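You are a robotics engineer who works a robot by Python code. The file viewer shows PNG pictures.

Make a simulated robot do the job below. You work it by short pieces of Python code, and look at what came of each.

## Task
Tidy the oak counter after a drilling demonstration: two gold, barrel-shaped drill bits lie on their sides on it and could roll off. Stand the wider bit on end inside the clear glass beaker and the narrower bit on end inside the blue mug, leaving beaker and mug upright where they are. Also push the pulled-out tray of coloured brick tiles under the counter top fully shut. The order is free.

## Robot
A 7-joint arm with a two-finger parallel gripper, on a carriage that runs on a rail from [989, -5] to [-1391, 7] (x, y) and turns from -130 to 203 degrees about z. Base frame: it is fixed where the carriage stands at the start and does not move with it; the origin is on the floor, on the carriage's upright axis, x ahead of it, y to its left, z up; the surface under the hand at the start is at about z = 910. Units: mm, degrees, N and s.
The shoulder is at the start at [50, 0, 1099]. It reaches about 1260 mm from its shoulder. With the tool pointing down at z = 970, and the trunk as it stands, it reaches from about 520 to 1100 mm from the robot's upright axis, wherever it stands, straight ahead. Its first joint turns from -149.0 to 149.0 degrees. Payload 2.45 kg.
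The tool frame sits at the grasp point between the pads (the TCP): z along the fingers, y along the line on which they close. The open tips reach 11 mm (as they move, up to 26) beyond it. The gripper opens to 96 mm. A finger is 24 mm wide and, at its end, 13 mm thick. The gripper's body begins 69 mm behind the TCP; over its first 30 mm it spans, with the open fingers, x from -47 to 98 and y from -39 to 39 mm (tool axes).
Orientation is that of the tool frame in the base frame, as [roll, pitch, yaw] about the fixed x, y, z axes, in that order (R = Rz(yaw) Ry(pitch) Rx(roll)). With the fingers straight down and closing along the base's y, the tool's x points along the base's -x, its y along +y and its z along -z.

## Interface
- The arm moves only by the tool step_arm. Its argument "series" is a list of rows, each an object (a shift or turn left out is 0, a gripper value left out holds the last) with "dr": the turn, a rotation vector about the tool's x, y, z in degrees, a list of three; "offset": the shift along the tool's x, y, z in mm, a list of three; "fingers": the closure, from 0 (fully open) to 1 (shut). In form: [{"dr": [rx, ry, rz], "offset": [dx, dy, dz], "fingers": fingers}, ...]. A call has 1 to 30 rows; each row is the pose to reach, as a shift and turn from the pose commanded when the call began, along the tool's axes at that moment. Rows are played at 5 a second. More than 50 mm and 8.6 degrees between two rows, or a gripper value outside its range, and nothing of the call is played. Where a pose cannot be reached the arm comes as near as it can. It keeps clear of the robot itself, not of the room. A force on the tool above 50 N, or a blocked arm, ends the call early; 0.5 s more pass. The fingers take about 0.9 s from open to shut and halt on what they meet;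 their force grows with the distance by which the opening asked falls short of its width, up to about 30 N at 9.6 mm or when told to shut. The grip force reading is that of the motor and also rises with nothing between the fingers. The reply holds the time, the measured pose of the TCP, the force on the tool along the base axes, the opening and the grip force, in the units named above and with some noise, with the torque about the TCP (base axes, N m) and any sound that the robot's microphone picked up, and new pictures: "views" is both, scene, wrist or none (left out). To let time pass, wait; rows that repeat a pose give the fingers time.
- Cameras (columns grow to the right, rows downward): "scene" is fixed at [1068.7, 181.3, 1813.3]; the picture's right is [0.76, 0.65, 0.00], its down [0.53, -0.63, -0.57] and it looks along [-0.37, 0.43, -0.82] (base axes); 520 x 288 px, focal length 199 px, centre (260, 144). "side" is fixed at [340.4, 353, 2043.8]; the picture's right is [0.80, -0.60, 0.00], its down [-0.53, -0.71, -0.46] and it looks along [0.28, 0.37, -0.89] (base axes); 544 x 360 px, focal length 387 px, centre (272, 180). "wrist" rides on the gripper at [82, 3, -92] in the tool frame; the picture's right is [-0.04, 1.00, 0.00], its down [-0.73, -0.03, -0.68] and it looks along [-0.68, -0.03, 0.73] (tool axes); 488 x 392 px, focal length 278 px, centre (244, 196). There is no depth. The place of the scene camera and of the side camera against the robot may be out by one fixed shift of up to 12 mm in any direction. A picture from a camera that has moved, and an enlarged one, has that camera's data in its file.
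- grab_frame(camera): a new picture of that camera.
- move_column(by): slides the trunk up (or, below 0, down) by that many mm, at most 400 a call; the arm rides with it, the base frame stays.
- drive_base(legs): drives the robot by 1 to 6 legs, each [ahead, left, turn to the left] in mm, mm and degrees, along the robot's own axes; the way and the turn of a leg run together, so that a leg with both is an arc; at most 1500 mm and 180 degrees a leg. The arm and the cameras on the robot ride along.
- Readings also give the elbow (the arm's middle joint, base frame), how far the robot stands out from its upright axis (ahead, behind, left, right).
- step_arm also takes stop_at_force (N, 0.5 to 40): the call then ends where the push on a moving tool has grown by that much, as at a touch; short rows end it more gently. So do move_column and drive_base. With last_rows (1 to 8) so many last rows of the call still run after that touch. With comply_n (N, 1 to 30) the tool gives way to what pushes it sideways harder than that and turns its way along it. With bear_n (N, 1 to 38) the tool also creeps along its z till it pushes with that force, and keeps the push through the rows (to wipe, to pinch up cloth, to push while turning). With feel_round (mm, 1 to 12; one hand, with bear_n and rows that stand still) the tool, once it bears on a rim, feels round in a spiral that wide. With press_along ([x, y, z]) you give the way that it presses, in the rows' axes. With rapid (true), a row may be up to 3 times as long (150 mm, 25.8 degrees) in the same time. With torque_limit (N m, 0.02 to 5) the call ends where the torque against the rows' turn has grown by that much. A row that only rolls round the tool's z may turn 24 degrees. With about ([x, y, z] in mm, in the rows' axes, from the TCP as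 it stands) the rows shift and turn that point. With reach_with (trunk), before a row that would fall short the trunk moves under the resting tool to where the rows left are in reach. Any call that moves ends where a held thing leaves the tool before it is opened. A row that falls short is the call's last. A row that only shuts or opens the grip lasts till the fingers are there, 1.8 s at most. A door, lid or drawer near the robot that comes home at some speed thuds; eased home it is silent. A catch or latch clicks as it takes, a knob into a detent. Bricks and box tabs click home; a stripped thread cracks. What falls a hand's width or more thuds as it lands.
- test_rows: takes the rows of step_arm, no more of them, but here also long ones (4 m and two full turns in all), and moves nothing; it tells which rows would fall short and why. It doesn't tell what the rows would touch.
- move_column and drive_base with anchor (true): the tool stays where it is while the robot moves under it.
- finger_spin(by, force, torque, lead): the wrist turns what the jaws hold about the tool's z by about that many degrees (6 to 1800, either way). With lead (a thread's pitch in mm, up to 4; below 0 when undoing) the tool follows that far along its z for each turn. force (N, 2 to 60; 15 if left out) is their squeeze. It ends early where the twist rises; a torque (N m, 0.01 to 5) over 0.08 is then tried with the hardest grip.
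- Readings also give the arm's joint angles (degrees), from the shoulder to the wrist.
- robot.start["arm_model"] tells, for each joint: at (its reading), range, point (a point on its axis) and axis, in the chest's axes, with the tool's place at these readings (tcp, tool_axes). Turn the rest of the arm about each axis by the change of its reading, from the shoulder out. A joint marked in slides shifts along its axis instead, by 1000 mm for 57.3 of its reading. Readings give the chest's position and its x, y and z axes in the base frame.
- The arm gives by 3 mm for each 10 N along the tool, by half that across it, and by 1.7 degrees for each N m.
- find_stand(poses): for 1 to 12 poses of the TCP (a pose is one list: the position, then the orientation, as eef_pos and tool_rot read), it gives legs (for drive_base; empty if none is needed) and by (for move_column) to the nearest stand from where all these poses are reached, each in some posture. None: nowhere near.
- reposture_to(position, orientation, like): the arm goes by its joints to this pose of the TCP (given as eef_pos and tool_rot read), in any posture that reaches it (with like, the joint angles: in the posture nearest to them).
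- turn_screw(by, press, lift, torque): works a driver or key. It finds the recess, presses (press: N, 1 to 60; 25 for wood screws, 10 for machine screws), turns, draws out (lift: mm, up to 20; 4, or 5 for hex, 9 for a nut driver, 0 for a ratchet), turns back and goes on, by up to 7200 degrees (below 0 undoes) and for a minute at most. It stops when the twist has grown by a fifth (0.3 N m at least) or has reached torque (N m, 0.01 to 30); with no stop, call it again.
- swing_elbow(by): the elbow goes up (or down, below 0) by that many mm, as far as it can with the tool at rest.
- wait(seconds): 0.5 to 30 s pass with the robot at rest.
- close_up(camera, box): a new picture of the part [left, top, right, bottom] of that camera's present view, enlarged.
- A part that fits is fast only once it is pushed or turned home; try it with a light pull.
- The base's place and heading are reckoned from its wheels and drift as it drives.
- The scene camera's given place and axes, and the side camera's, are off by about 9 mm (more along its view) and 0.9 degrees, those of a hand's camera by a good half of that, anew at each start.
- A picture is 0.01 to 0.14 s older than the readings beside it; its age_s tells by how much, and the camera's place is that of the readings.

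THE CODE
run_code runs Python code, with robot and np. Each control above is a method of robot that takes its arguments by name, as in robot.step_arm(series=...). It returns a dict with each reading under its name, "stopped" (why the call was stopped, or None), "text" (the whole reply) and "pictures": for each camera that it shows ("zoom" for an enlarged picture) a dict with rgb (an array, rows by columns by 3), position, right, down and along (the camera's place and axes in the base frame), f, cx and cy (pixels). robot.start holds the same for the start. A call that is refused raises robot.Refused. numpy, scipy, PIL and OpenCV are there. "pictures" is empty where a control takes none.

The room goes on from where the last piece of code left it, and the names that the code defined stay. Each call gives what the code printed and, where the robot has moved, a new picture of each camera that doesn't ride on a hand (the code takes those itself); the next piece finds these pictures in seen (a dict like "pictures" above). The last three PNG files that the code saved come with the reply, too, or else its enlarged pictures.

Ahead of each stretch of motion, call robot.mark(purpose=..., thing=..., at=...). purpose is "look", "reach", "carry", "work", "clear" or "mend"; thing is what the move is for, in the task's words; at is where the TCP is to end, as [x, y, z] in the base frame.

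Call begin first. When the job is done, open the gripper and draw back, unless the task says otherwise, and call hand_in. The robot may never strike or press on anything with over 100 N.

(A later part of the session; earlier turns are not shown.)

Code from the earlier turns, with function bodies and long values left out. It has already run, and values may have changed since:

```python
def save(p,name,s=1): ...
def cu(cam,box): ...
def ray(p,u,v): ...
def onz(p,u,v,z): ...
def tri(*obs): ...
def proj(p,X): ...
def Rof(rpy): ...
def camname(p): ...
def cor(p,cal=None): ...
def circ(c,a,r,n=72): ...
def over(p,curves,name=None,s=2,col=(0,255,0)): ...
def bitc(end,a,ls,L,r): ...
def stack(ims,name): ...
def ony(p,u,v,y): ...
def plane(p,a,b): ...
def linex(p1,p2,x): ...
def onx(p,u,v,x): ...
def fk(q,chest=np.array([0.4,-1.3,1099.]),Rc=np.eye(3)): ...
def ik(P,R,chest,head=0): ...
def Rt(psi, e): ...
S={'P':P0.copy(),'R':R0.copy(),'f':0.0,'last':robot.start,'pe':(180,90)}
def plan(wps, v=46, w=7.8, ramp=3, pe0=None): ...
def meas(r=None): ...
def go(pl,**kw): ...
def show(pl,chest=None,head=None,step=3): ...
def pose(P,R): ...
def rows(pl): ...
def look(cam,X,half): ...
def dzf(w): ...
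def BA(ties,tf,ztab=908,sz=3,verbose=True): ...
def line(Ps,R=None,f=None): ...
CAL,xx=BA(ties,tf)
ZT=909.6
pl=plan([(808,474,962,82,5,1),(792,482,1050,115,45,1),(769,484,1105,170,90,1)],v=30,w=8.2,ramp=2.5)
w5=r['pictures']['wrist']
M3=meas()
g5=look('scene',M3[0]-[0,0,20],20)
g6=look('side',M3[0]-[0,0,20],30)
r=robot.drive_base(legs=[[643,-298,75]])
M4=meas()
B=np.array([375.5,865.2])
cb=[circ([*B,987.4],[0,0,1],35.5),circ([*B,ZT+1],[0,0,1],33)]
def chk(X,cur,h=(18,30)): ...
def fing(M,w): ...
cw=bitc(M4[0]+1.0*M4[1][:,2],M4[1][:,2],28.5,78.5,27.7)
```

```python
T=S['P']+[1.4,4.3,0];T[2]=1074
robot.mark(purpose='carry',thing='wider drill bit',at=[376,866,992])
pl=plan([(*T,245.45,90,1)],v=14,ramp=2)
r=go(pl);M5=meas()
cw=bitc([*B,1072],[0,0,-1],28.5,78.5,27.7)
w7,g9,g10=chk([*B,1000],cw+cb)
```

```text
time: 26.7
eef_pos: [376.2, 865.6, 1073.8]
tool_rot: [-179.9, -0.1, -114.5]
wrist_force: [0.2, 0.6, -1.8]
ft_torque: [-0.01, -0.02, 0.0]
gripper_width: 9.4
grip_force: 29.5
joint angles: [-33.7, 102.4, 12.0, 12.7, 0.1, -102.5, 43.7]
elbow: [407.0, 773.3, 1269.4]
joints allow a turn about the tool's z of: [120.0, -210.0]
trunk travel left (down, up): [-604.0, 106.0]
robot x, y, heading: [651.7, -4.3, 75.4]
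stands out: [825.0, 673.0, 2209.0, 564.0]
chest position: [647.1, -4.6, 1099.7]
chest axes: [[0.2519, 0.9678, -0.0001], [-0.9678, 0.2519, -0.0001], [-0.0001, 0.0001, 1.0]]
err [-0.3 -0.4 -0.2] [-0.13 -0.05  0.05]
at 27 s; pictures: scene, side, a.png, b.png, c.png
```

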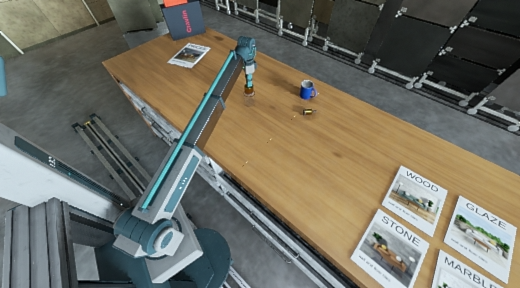

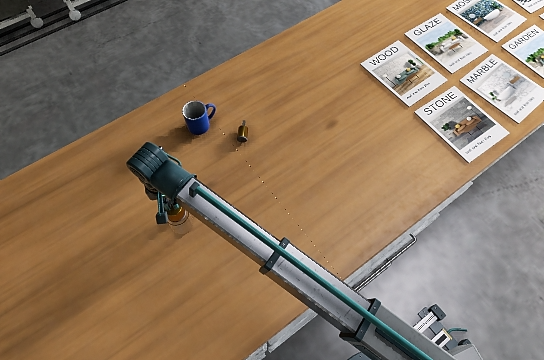

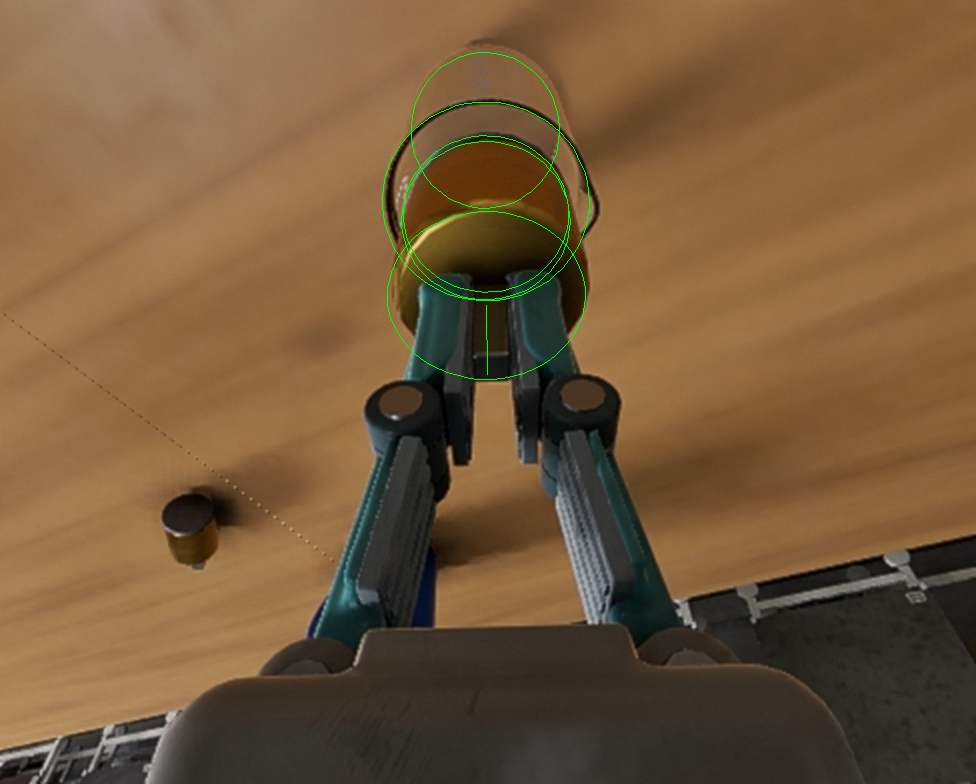

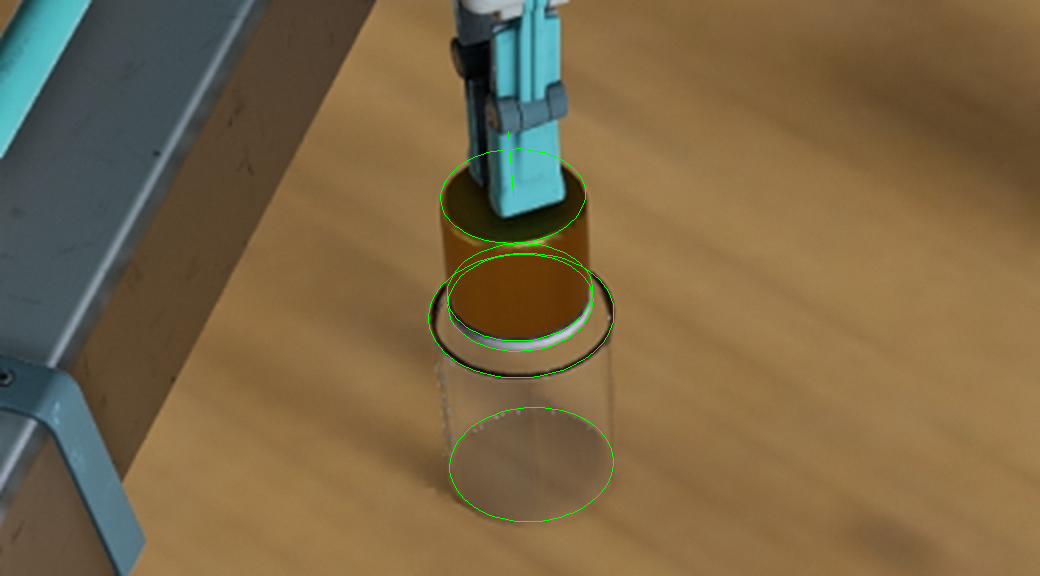

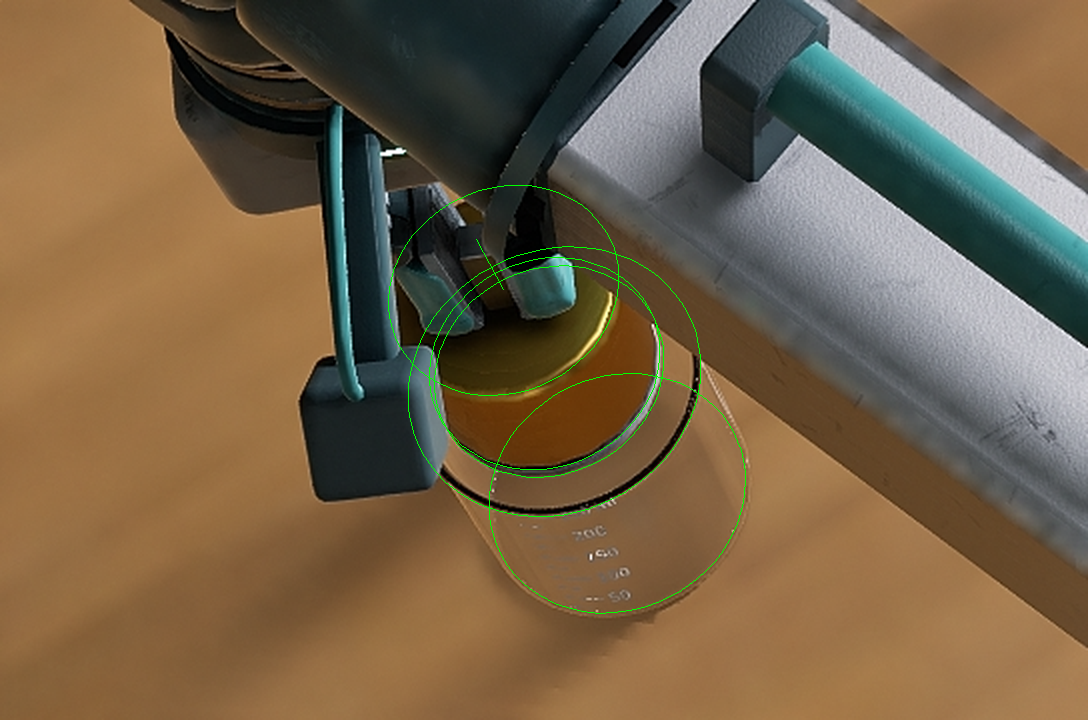

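```python
zs=list(np.arange(1069,998,-5.))+list(np.arange(997,984,-1.5))
xy=S['P'][:2].copy()
r=go(line([(*xy,z) for z in zs]),stop_at_force=2.5)
if r['stopped']: S['P']=np.array([*xy,r['eef_pos'][2]]);S['R']=Rt(245.45,90)
cw=bitc([*B,r['eef_pos'][2]-1.8],[0,0,-1],28.5,78.5,27.7)
_=chk([*B,970],cw[1:2]+cb)
```

```text
time: 31.4
eef_pos: [377.7, 864.6, 992.3]
tool_rot: [-179.8, -0.1, -114.5]
wrist_force: [0.2, -0.2, 0.1]
ft_torque: [0.04, -0.06, 0.0]
gripper_width: 9.4
grip_force: 30.1
joint angles: [-33.7, 97.3, 11.6, 12.3, 0.0, -97.4, 43.7]
elbow: [410.7, 773.2, 1199.0]
joints allow a turn about the tool's z of: [120.0, -210.0]
trunk travel left (down, up): [-604.0, 106.0]
robot x, y, heading: [651.7, -4.3, 75.4]
stands out: [824.0, 673.0, 2209.0, 564.0]
chest position: [647.1, -4.8, 1099.7]
chest axes: [[0.2519, 0.9678, 0.0], [-0.9678, 0.2519, 0.0], [0.0, 0.0, 1.0]]
stopped in row 21: the force on the tool changed by as much as was asked; the commanded pose now lies on the row's line, as far along as the tool got
err [0. 0. 0.] [0. 0. 0.]
at 31 s; pictures: scene, side, a.png, b.png, c.png
```

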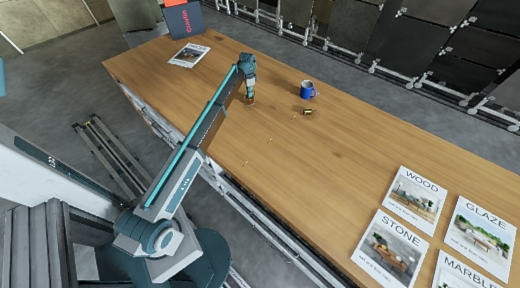

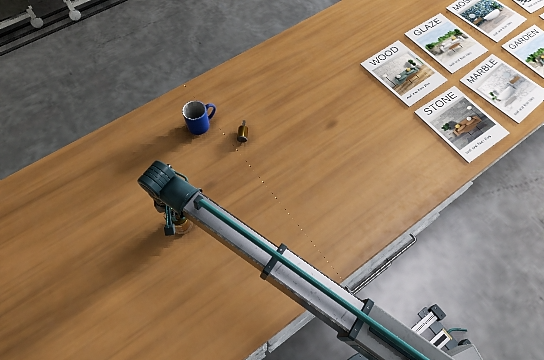

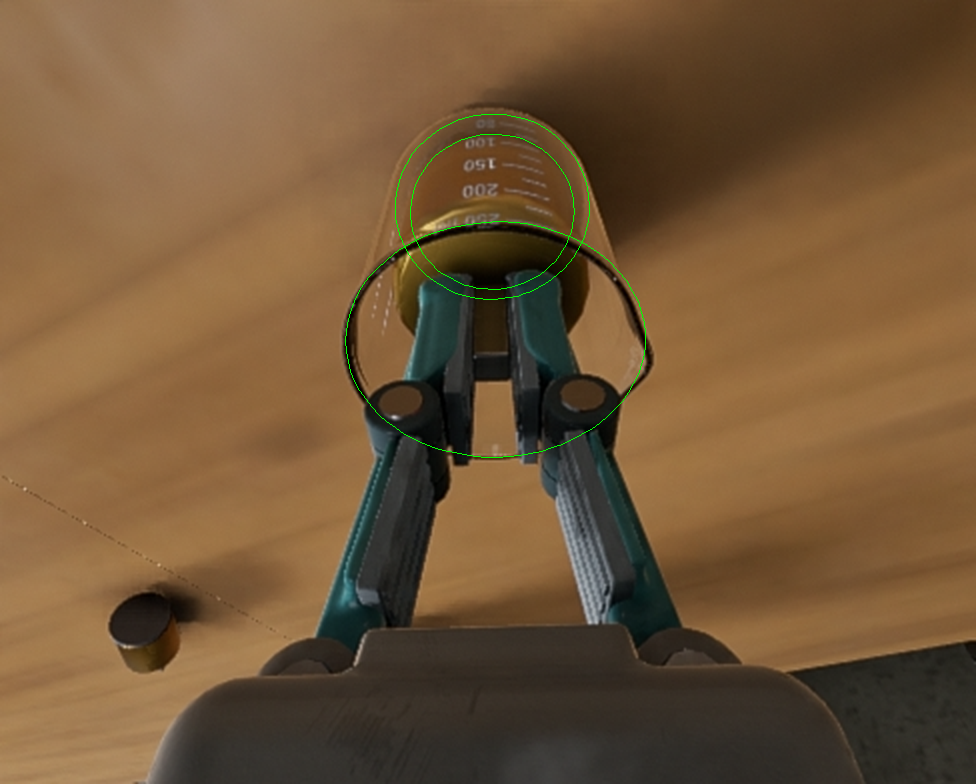

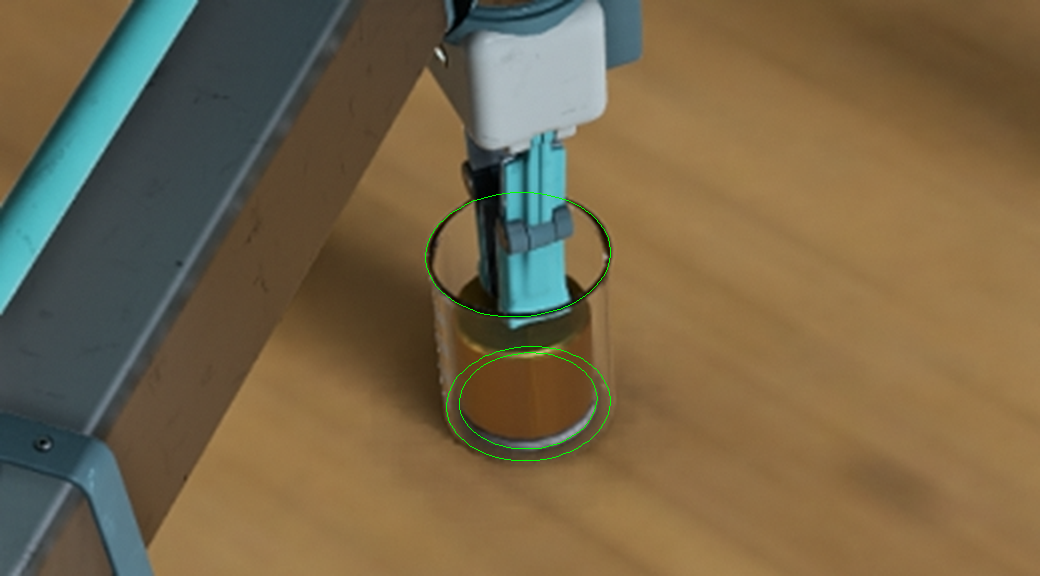

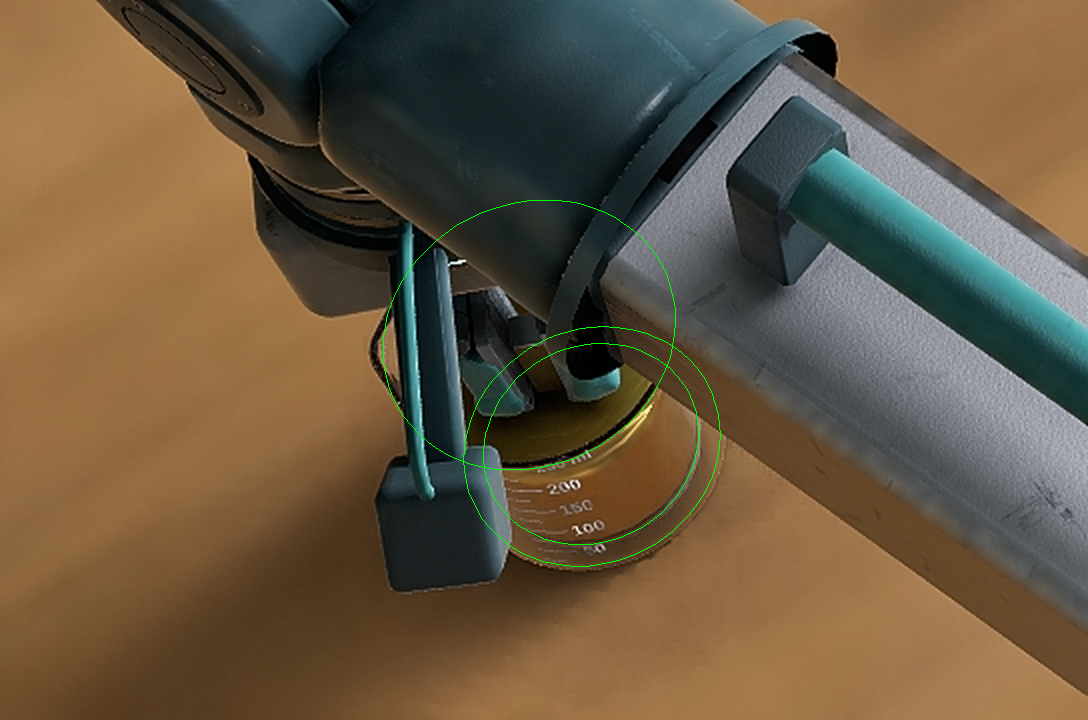

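```python
x0,y0,z0=S['P']
robot.mark(purpose='clear',thing='wider drill bit',at=[float(x0),float(y0),1035])
pl=line([(x0,y0,z0)]+[(x0,y0,z) for z in (999,1014,1035)],f=0.78)
r=go(pl)
En=np.array([747.8,1060.9,927.3])+[0.8,0.3,0];an=-Rt(50,0)[:,2]
Rn=Rt(410,98);Gn=En+11.5*an-13.5*Rn[:,2]
pg=Gn+[0,0,42]
pl=plan([(400,877,1052,262,90,0.74),(620,985,1045,350,93,0.66),(*pg,410,98,0.66)],v=40,w=8.4,ramp=2)
show(pl);print(len(pl));t=robot.test_rows(series=rows(pl))['text'];print(t)
if not r['stopped'] and r['gripper_width']>18 and t.startswith('every'):
    robot.mark(purpose='reach',thing='narrower drill bit',at=Gn.tolist())
    r=go(pl);M6=meas()
    cn=bitc(En-[0.8,0.3,0],an,28.5,79,17.6)
    w8,g11,g12=chk(En+[0,0,20],cn+fing(M6,r['gripper_width']))
```

```text
time: 33.1
eef_pos: [375.9, 866.3, 1034.7]
tool_rot: [-179.9, -0.1, -114.5]
wrist_force: [1.1, 0.2, 0.5]
ft_torque: [0.01, -0.01, -0.04]
gripper_width: 21.3
grip_force: 0.0
joint angles: [-33.7, 100.0, 11.8, 12.5, 0.0, -100.1, 43.7]
elbow: [408.9, 771.6, 1235.3]
joints allow a turn about the tool's z of: [120.0, -210.0]
trunk travel left (down, up): [-604.0, 106.0]
robot x, y, heading: [651.7, -4.3, 75.4]
stands out: [825.0, 673.0, 2209.0, 564.0]
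chest position: [647.1, -4.8, 1099.7]
chest axes: [[0.2519, 0.9677, 0.0], [-0.9677, 0.2519, 0.0], [0.0, 0.0, 1.0]]
err [-0.6  0.3 -0.3] [-0.13 -0.05  0.05]
0 [ 382.  868. 1040.] [250.  90.] 0.77 [ -33.2  100.2   12.2   12.2    0.  -100.2   39.1]
3 [ 424.  888. 1052.] [274.  90.] 0.72 [ -30.2  100.9   12.4   12.4   -0.  -100.8   11.3]
6 [ 485.  918. 1051.] [299.  91.] 0.69 [ -25.8  100.7   12.7   12.7    0.2 -100.   -17.7]
9 [ 553.  951. 1049.] [324.  92.] 0.67 [-21.  100.3  13.3  13.3   1.3 -99.1 -47.1]
12 [ 616.  983. 1045.] [348.  93.] 0.66 [-16.6  99.8  14.1  14.1   2.9 -99.1 -75.9]
15 [ 670. 1012. 1031.] [373.  95.] 0.66 [ -13.    98.6   15.    15.     4.4  -99.7 -103.9]
18 [ 719. 1040. 1000.] [398.  97.] 0.66 [ -10.1   96.5   16.1   16.1    5.1 -101.  -131.4]
20 [ 742. 1054.  983.] [410.  98.] 0.66 [  -9.    95.4   16.7   16.7    4.6 -101.9 -144.9]
21
every row is in reach
time: 37.9
eef_pos: [742.4, 1052.9, 982.3]
tool_rot: [-179.9, 8.2, 50.2]
wrist_force: [-0.6, -0.3, -0.1]
ft_torque: [-0.04, 0.0, 0.0]
gripper_width: 32.5
grip_force: 0.1
joint angles: [-8.9, 95.4, 16.3, 17.0, 4.8, -102.1, -145.1]
elbow: [749.7, 980.2, 1189.9]
joints allow a turn about the tool's z of: [310.0, -20.0]
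trunk travel left (down, up): [-604.0, 106.0]
robot x, y, heading: [651.7, -4.3, 75.4]
stands out: [1160.0, 673.0, 2209.0, 564.0]
chest position: [647.1, -4.8, 1099.7]
chest axes: [[0.2519, 0.9678, 0.0], [-0.9678, 0.2519, 0.0], [0.0, 0.0, 1.0]]
err [-0.02 -0.93 -0.37] [-0.09  0.2   0.19]
at 38 s; pictures: scene, side, a.png, b.png, c.png
```

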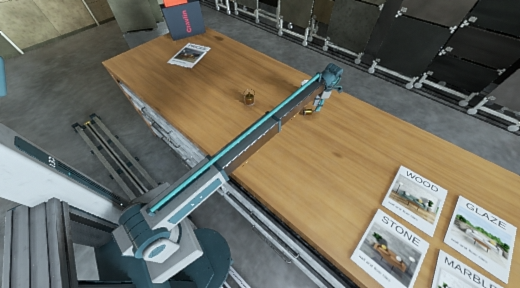

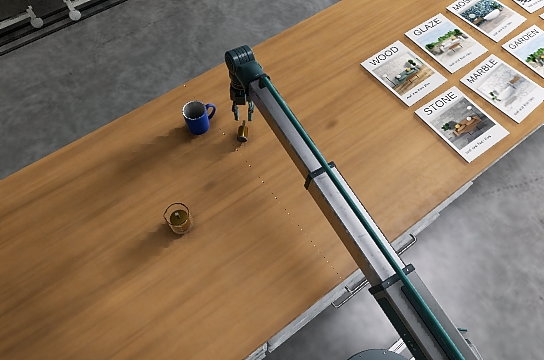

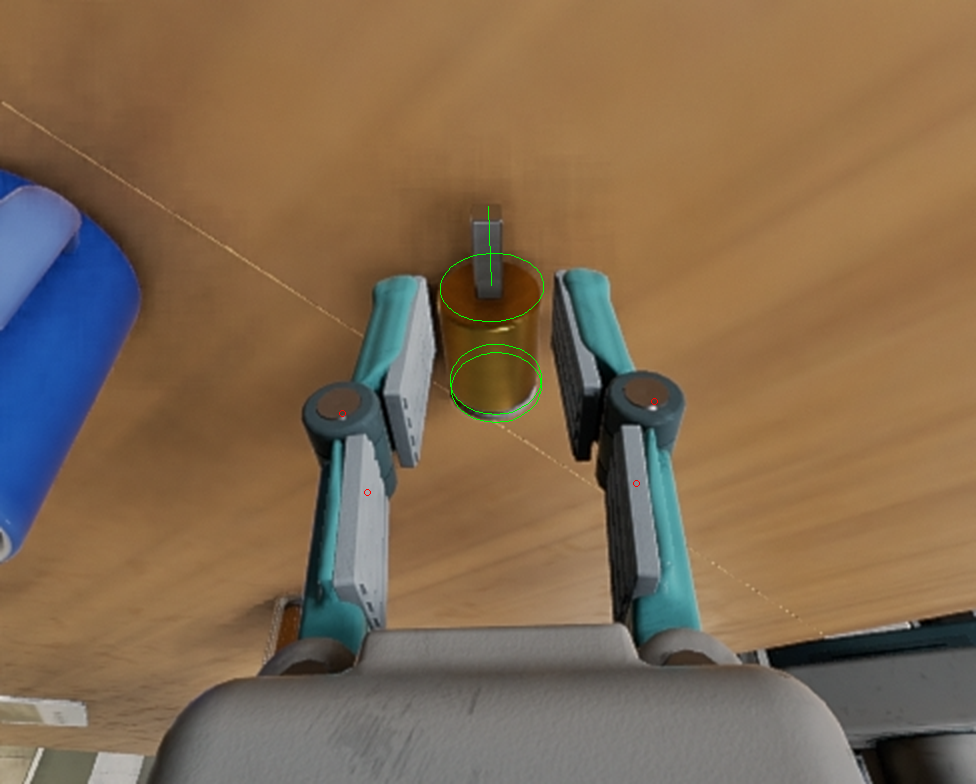

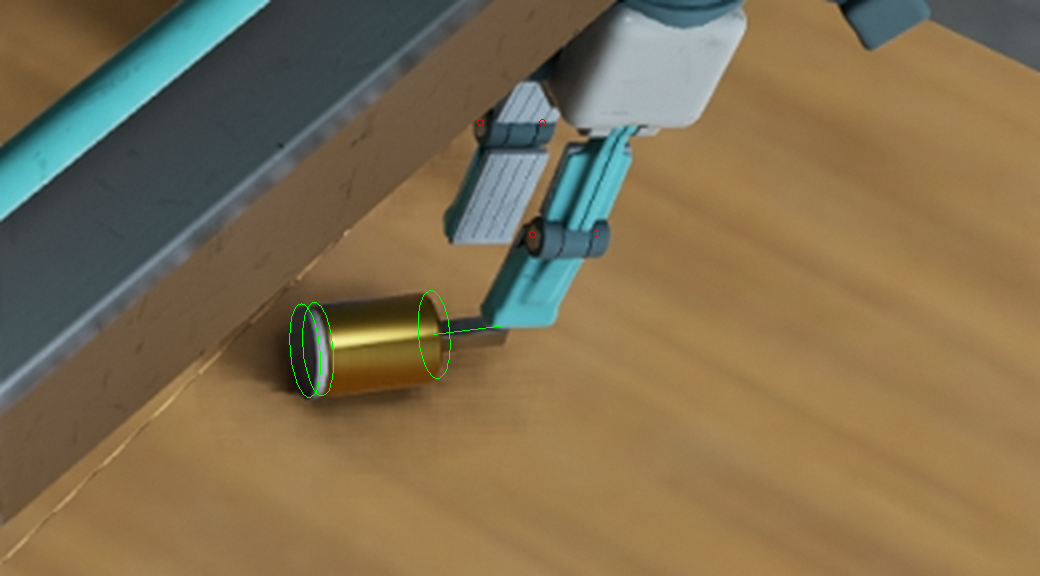

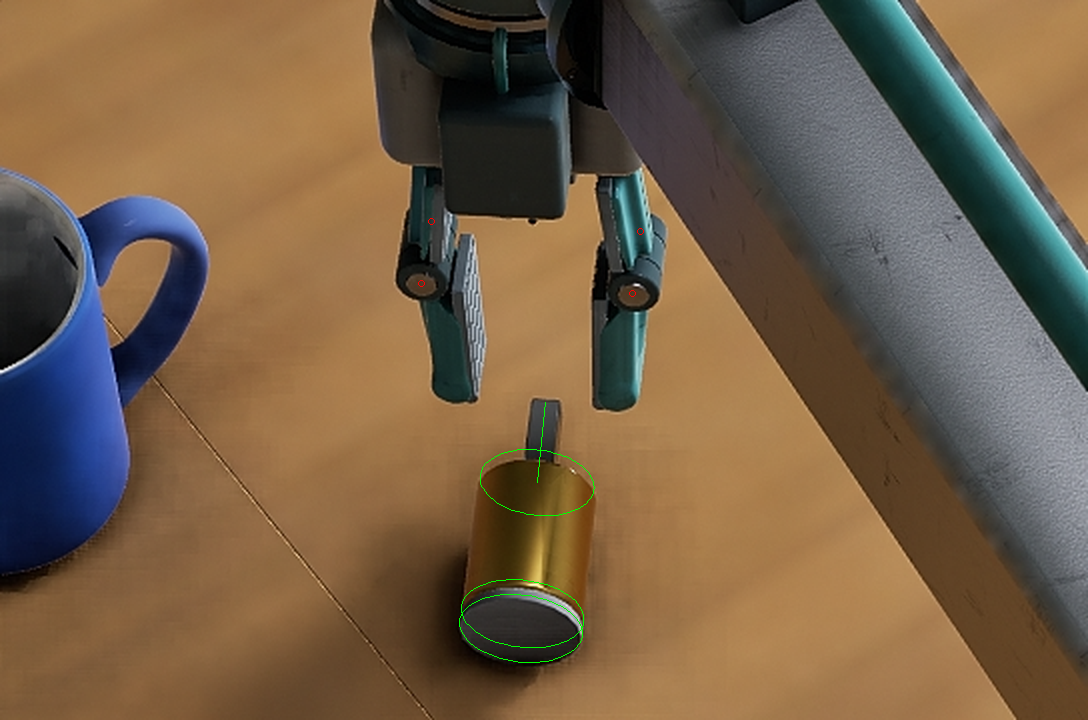

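```python
G=Gn+[-0.6,0.6,0.5]
pl=plan([(*G,410,98,0.76)],v=16,ramp=2)
pl+=[(G,pl[-1][1],1.0,pl[-1][3])]
r=go(pl);M7=meas()
w9,g13,g14=chk(En+[0,0,10],cn)
```

```text
time: 39.7
eef_pos: [741.8, 1054.4, 940.9]
tool_rot: [180.0, 8.2, 50.2]
wrist_force: [-0.1, 1.0, -0.2]
ft_torque: [-0.01, 0.02, -0.02]
gripper_width: 8.6
grip_force: 30.2
joint angles: [-9.0, 93.1, 16.3, 16.9, 4.7, -99.8, -145.2]
elbow: [754.4, 978.5, 1151.5]
joints allow a turn about the tool's z of: [310.0, -20.0]
trunk travel left (down, up): [-604.0, 106.0]
robot x, y, heading: [651.7, -4.3, 75.4]
stands out: [1160.0, 673.0, 2209.0, 564.0]
chest position: [647.1, -4.7, 1099.7]
chest axes: [[0.2519, 0.9677, 0.0], [-0.9677, 0.2519, 0.0], [0.0, 0.0, 1.0]]
err [-0.02 -0.03 -0.27] [-0.15  0.13  0.2 ]
at 40 s; pictures: scene, side, a.png, b.png, c.png
```

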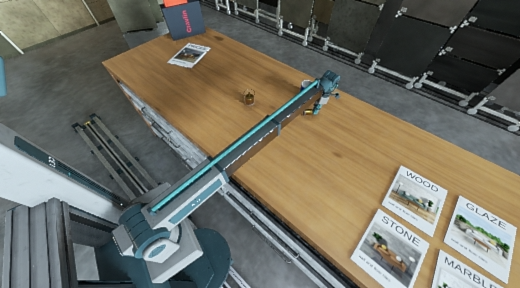

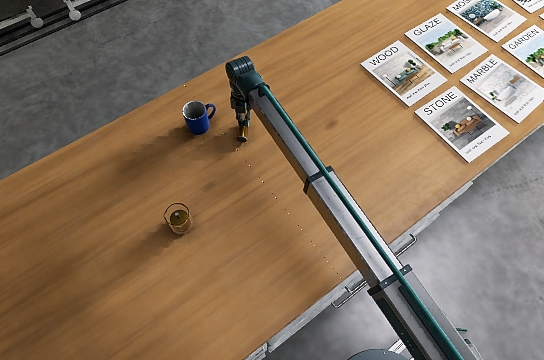

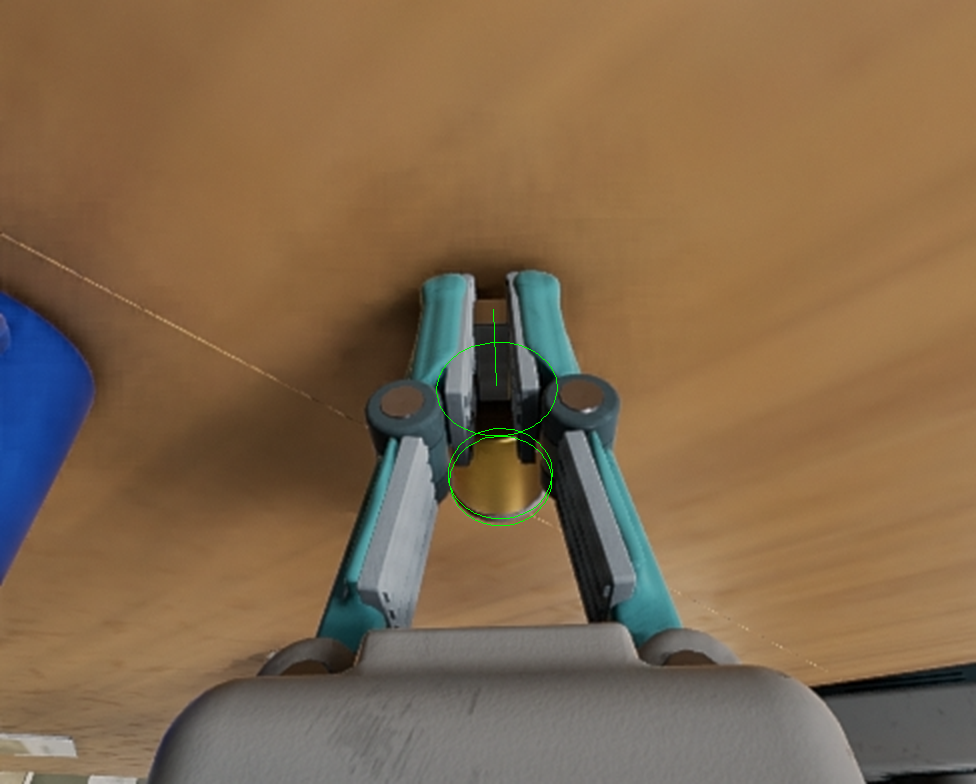

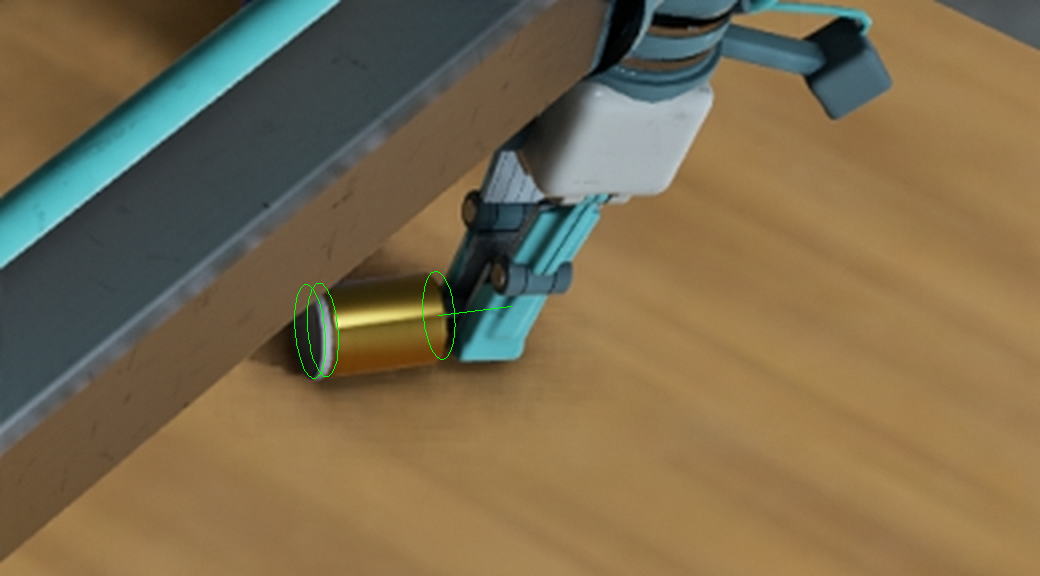

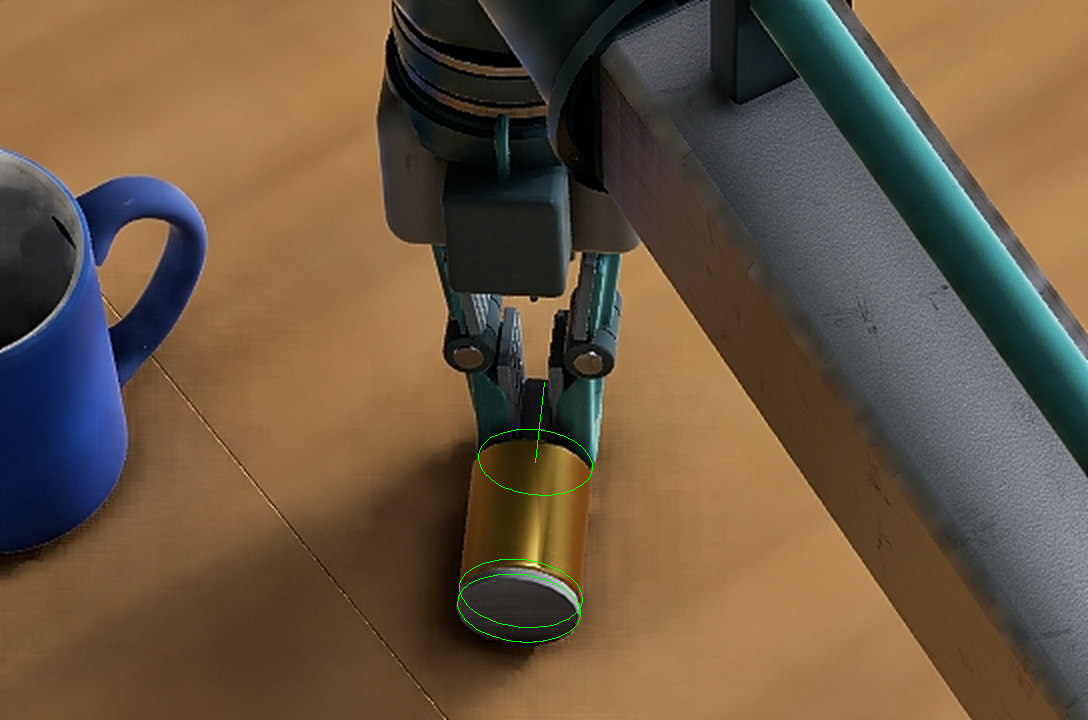

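```python
Ft=S['R'].T@(En+79*an-S['P']);at=S['R'].T@an;Ft[1]=0;print(Ft,at)
Rs=Rt(418,8);St=np.array([712,1018,ZT]);Ts=St-Rs@Ft;print(Ts,Rs@at)
pl=plan([(738,1050,963,410.5,92,1),(720,1028,996,414,50,1),(*(Ts+[0,0,7]),418,8,1)],v=20,w=8.0,ramp=2.5)
show(pl,step=2);t=robot.test_rows(series=rows(pl))['text'];print(t)
cl=[round(float((p[0]+p[1]@Ft)[2]-17.6*np.sqrt(max(0,1-(p[1]@at)[2]**2))-ZT),1) for p in pl];print(cl)
if t.startswith('every') and min(cl)>3:
    robot.mark(purpose='carry',thing='narrower drill bit',at=Ts.tolist())
    r=go(pl);M8=meas()
    cn=bitc(St+[0,0,86],[0,0,-1],28.5,79,17.6)
    w10,g15,g16=chk(St+[0,0,45],cn)
```

```text
[-66.85   0.    23.4 ] [-0.99  0.    0.14]
[ 704.65 1006.24  979.05] [ 0. -0. -1.]
0 [ 741. 1053.  949.] [410.  96.] 1.0 [  -9.2   93.6   16.5   16.5    3.7  -98.8 -145.1]
2 [ 734. 1046.  974.] [411.  85.] 1.0 [ -11.    95.2   15.2   15.2   -3.1  -90.8 -144.8]
4 [ 728. 1038.  989.] [412.  70.] 1.0 [ -13.3   95.6   13.7   13.7  -12.2  -79.1 -143.1]
6 [ 722. 1030.  996.] [414.  55.] 1.0 [ -15.4   94.7   12.3   12.3  -22.4  -66.8 -139. ]
8 [ 716. 1023.  996.] [415.  40.] 1.0 [ -17.3   92.3   11.    11.   -35.6  -54.3 -131.1]
10 [ 710. 1015.  994.] [416.  25.] 1.0 [ -18.7   88.9   10.    10.   -54.3  -43.3 -116.8]
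12 [ 706. 1008.  988.] [418.  11.] 1.0 [-19.5  84.9   9.5   9.5 -78.5 -37.3 -96. ]
13 [ 705. 1006.  986.] [418.   8.] 1.0 [-19.6  83.9   9.4   9.4 -84.8 -36.8 -90.5]
every row is in reach
[5.5, 14.8, 17.6, 18.4, 18.2, 17.1, 15.3, 12.6, 10.6, 9.4, 8.6, 8.1, 7.4, 7.0]
time: 43.1
eef_pos: [704.1, 1005.0, 985.4]
tool_rot: [-178.7, -82.0, 56.7]
wrist_force: [0.5, 0.1, -1.2]
ft_torque: [-0.02, 0.01, 0.0]
gripper_width: 8.6
grip_force: 30.2
joint angles: [-19.8, 83.9, 9.1, 9.6, -84.7, -37.0, -90.4]
elbow: [601.0, 725.2, 1029.1]
joints allow a turn about the tool's z of: [260.0, -80.0]
trunk travel left (down, up): [-604.0, 106.0]
robot x, y, heading: [651.7, -4.3, 75.4]
stands out: [1021.0, 673.0, 2209.0, 564.0]
chest position: [647.1, -4.6, 1099.7]
chest axes: [[0.2519, 0.9678, -0.0001], [-0.9678, 0.2519, 0.0], [0.0, 0.0001, 1.0]]
err [-0.55 -1.24 -0.65] [ 0.1   0.15 -0.01]
at 43 s; pictures: scene, side, a.png, b.png, c.png
```

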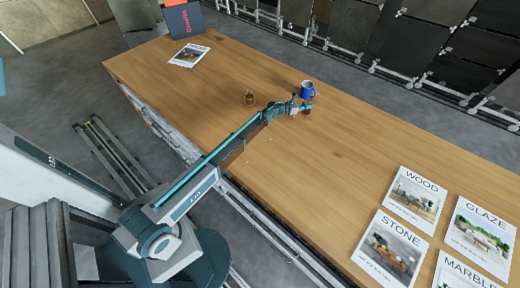

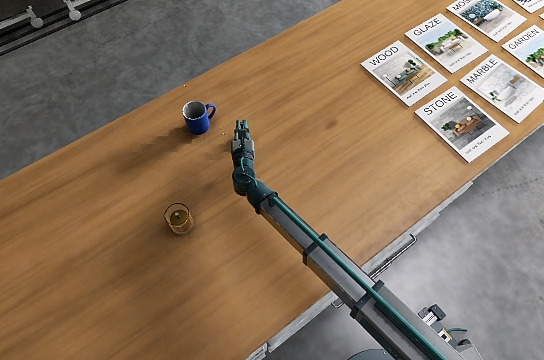

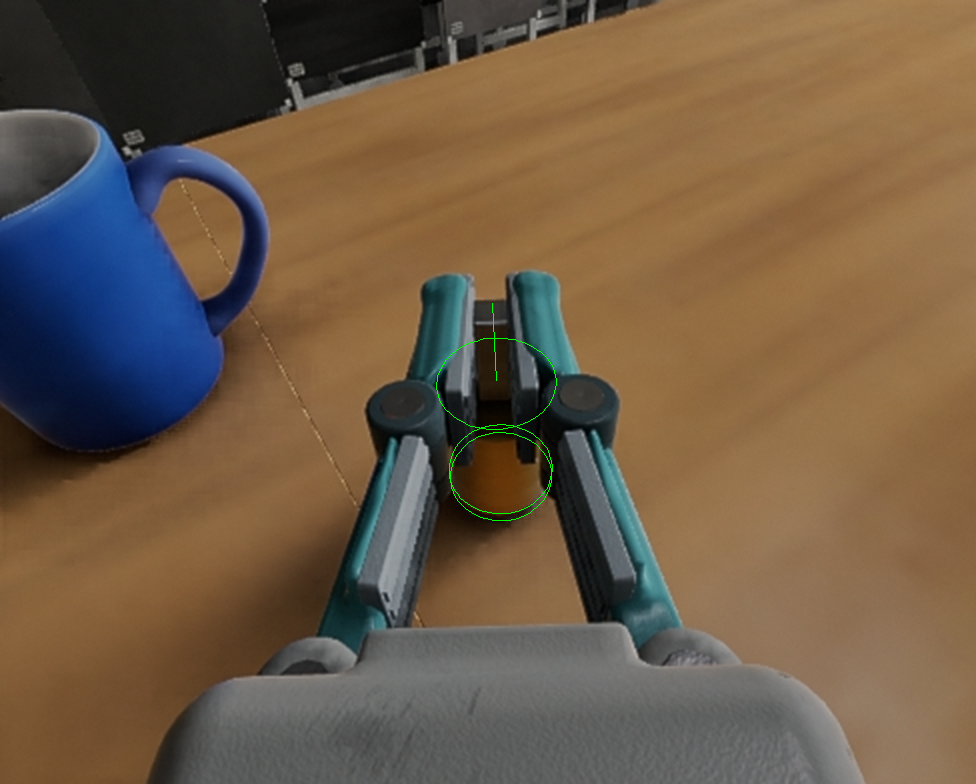

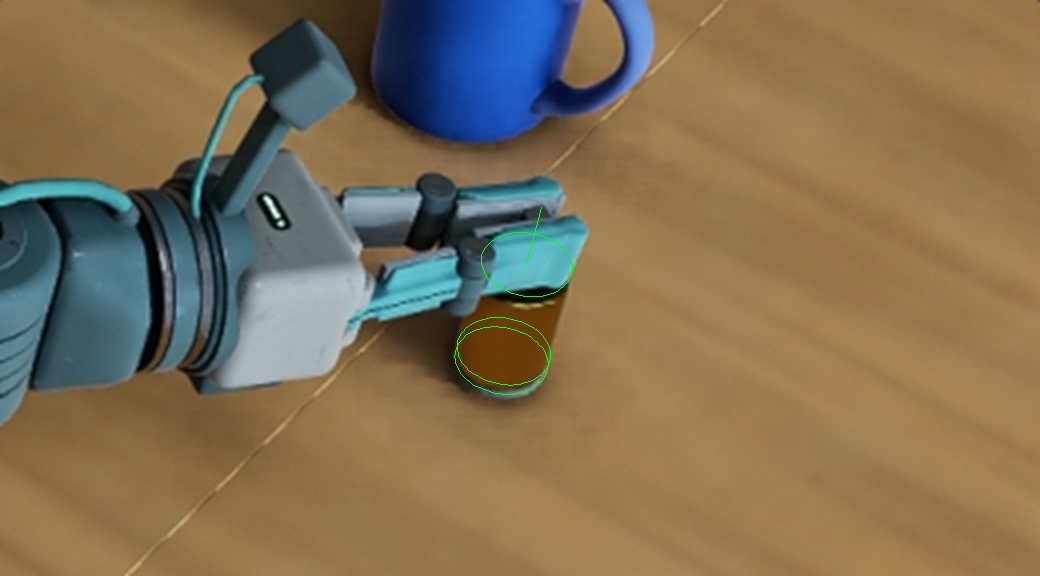

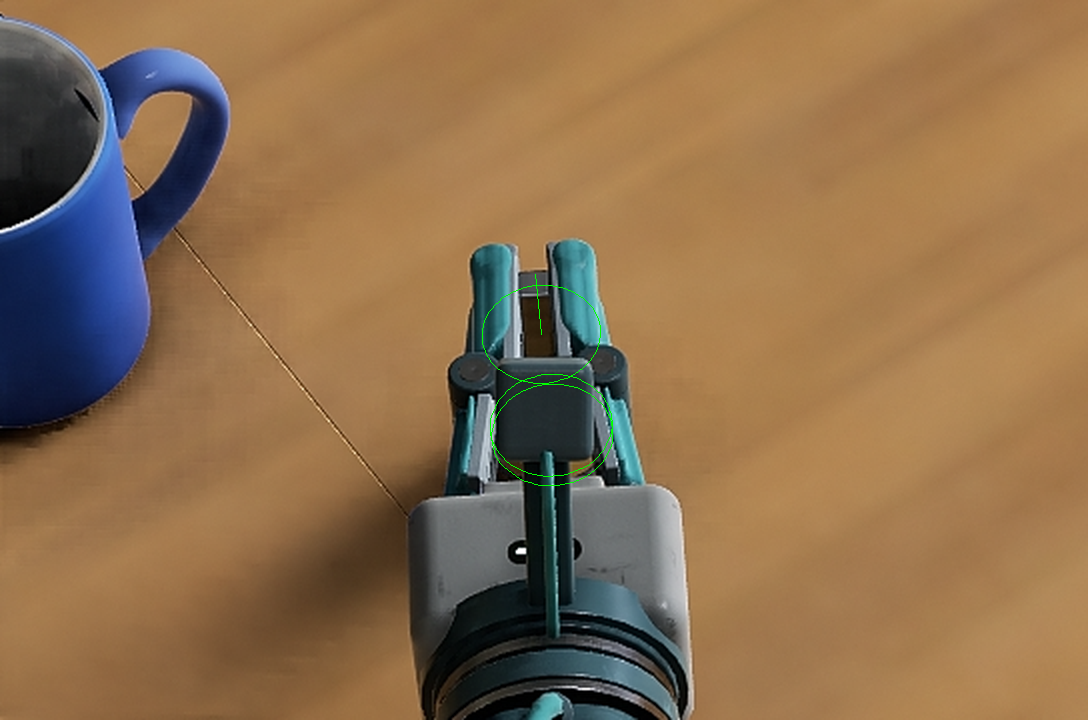

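```python
xy=S['P'][:2].copy()
r=go(line([(*xy,z) for z in [983.5,981.5]+list(np.arange(980,972,-1.2))]),stop_at_force=2.0)
if r['stopped']: S['P']=np.array([*xy,r['eef_pos'][2]]);S['R']=Rs
cn=bitc(St+[-0.8,-0.8,79],[0,0,-1],28.5,79,17.6)
_=chk(St+[0,0,45],cn)
```

```text
time: 44.4
eef_pos: [703.7, 1004.5, 981.1]
tool_rot: [-178.6, -82.0, 56.5]
wrist_force: [-0.1, 0.1, 0.4]
ft_torque: [0.0, -0.01, 0.0]
gripper_width: 8.6
grip_force: 29.4
joint angles: [-19.8, 83.6, 9.1, 9.6, -85.1, -37.1, -89.8]
elbow: [602.3, 726.0, 1023.3]
joints allow a turn about the tool's z of: [260.0, -80.0]
trunk travel left (down, up): [-604.0, 106.0]
robot x, y, heading: [651.7, -4.3, 75.4]
stands out: [1021.0, 673.0, 2209.0, 564.0]
chest position: [647.1, -4.8, 1099.7]
chest axes: [[0.2519, 0.9677, 0.0], [-0.9677, 0.2519, 0.0], [0.0, 0.0, 1.0]]
stopped in row 4: the force on the tool changed by as much as was asked; the commanded pose now lies on the row's line, as far along as the tool got
err [0. 0. 0.] [0. 0. 0.]
at 44 s; pictures: scene, side, a.png, b.png, c.png
```

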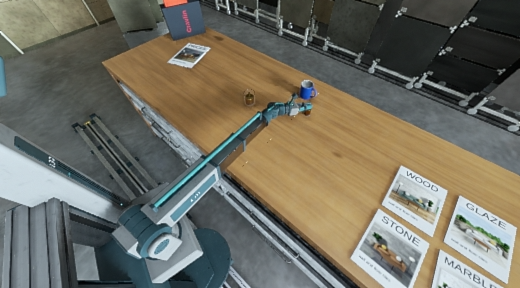

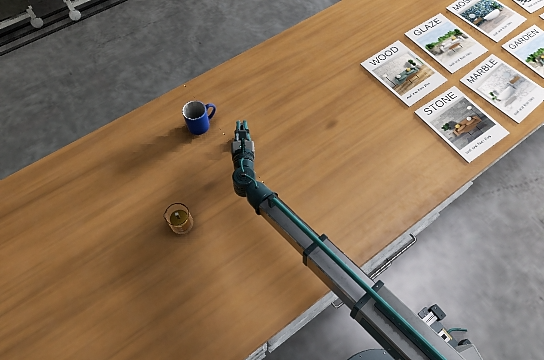

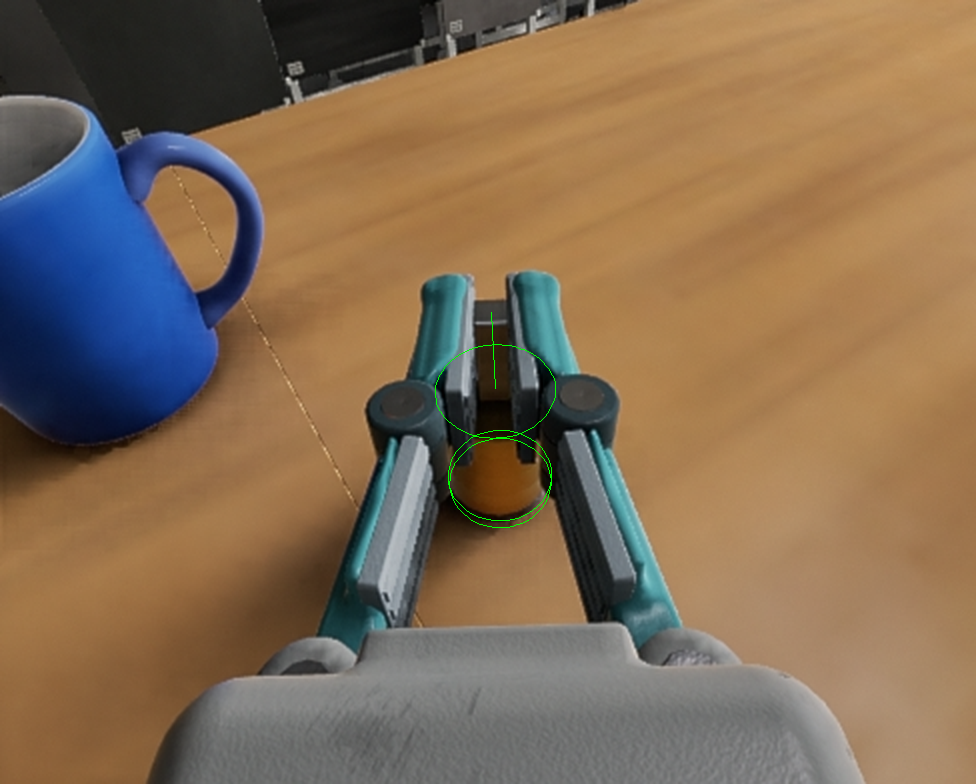

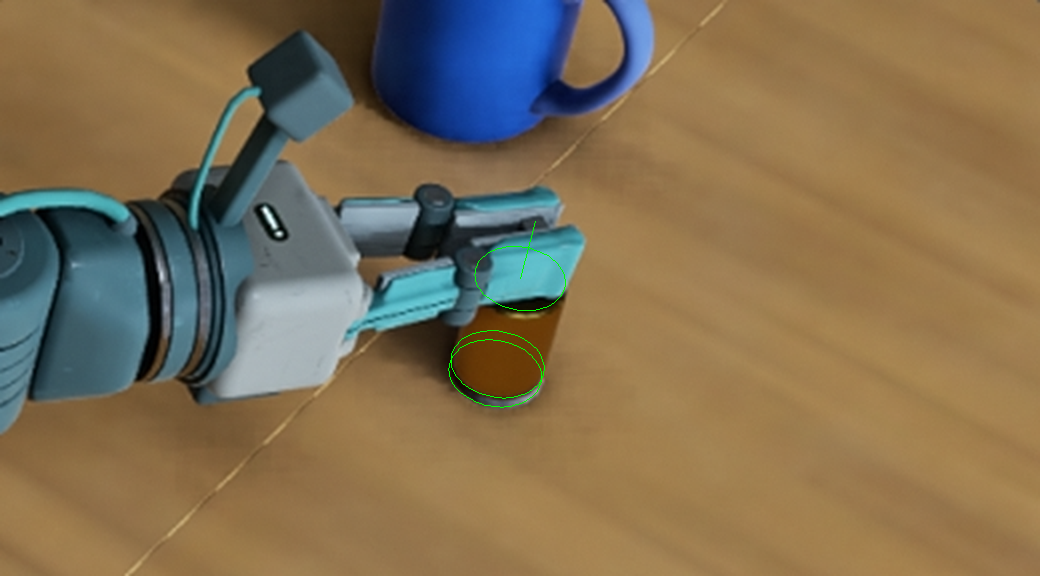

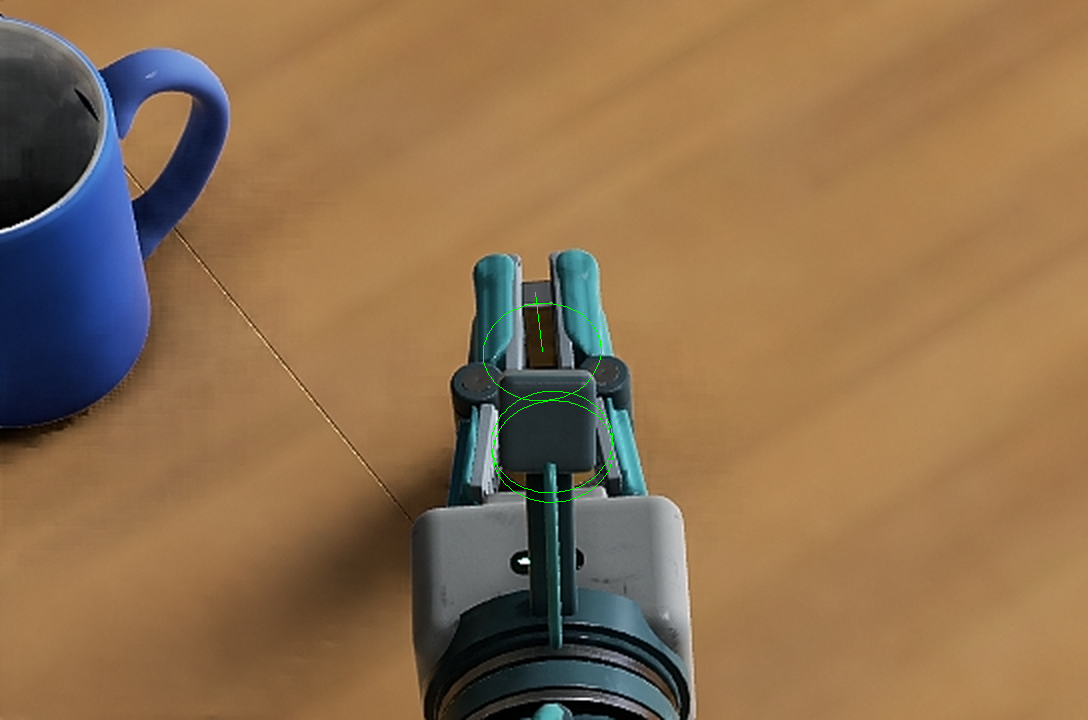

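```python
c0=S['P']+13.4*Rs[:,2]
def wp(c,psi,e,f): return (*(np.array(c)-13.4*Rt(psi,e)[:,2]),psi,e,f)
S['f']=0.7
pl=[(S['P'].copy(),Rs,0.7,(418,8))]+plan([wp(c0+[0,0,4.5],418,20,.7),wp(c0+[0,0,6],418,36,.7),wp(c0+[0,0,5.5],418,52,.7),wp(c0+[-0.5,-0.8,2],418,69,.74)],v=20,w=8,ramp=2)
show(pl);t=robot.test_rows(series=rows(pl))['text'];print(t)
MG=np.array([610.4,1146.5])
tp=[wp([612,1149,z],436,69,1) for z in (1088,1040,984)]
print(robot.test_rows(series=rows(pl+[(np.array(q[:3]),Rt(q[3],q[4]),1,0) for q in tp]))['text'])
if t.startswith('every'):
    robot.mark(purpose='reach',thing='narrower drill bit',at=pl[-1][0].tolist())
    r=go(pl);M9=meas()
    _=chk(St+[0,0,55],cn)
```

```text
0 [ 705. 1006.  981.] [418   8] 0.7 [-19.6  83.6   9.4   9.4 -85.2 -36.8 -89.9]
3 [ 705. 1007.  991.] [418.  27.] 0.7 [ -18.6   89.3    9.8    9.8  -49.6  -43.5 -121.2]
6 [ 707. 1010.  995.] [418.  50.] 0.7 [ -16.4   94.1   11.2   11.2  -24.1  -61.4 -140.8]
9 [ 709. 1013.  994.] [418.  69.] 0.74 [ -14.1   96.1   12.8   12.8  -11.   -78.2 -147.9]
every row is in reach
every row is in reach
time: 47.4
eef_pos: [707.8, 1011.7, 994.7]
tool_rot: [-180.0, -21.1, 57.7]
wrist_force: [0.6, 0.0, -0.4]
ft_torque: [0.04, -0.02, -0.01]
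gripper_width: 24.9
grip_force: 0.1
joint angles: [-14.2, 96.1, 12.5, 13.1, -11.1, -78.1, -147.6]
elbow: [669.3, 846.3, 1186.2]
joints allow a turn about the tool's z of: [320.0, -20.0]
trunk travel left (down, up): [-604.0, 106.0]
robot x, y, heading: [651.7, -4.3, 75.4]
stands out: [1059.0, 673.0, 2209.0, 564.0]
chest position: [647.1, -4.8, 1099.7]
chest axes: [[0.2519, 0.9678, 0.0], [-0.9678, 0.2519, 0.0], [0.0, 0.0, 1.0]]
err [-0.84 -0.92  0.95] [ 0.08 -0.05 -0.3 ]
at 47 s; pictures: scene, side, a.png, b.png, c.png
```

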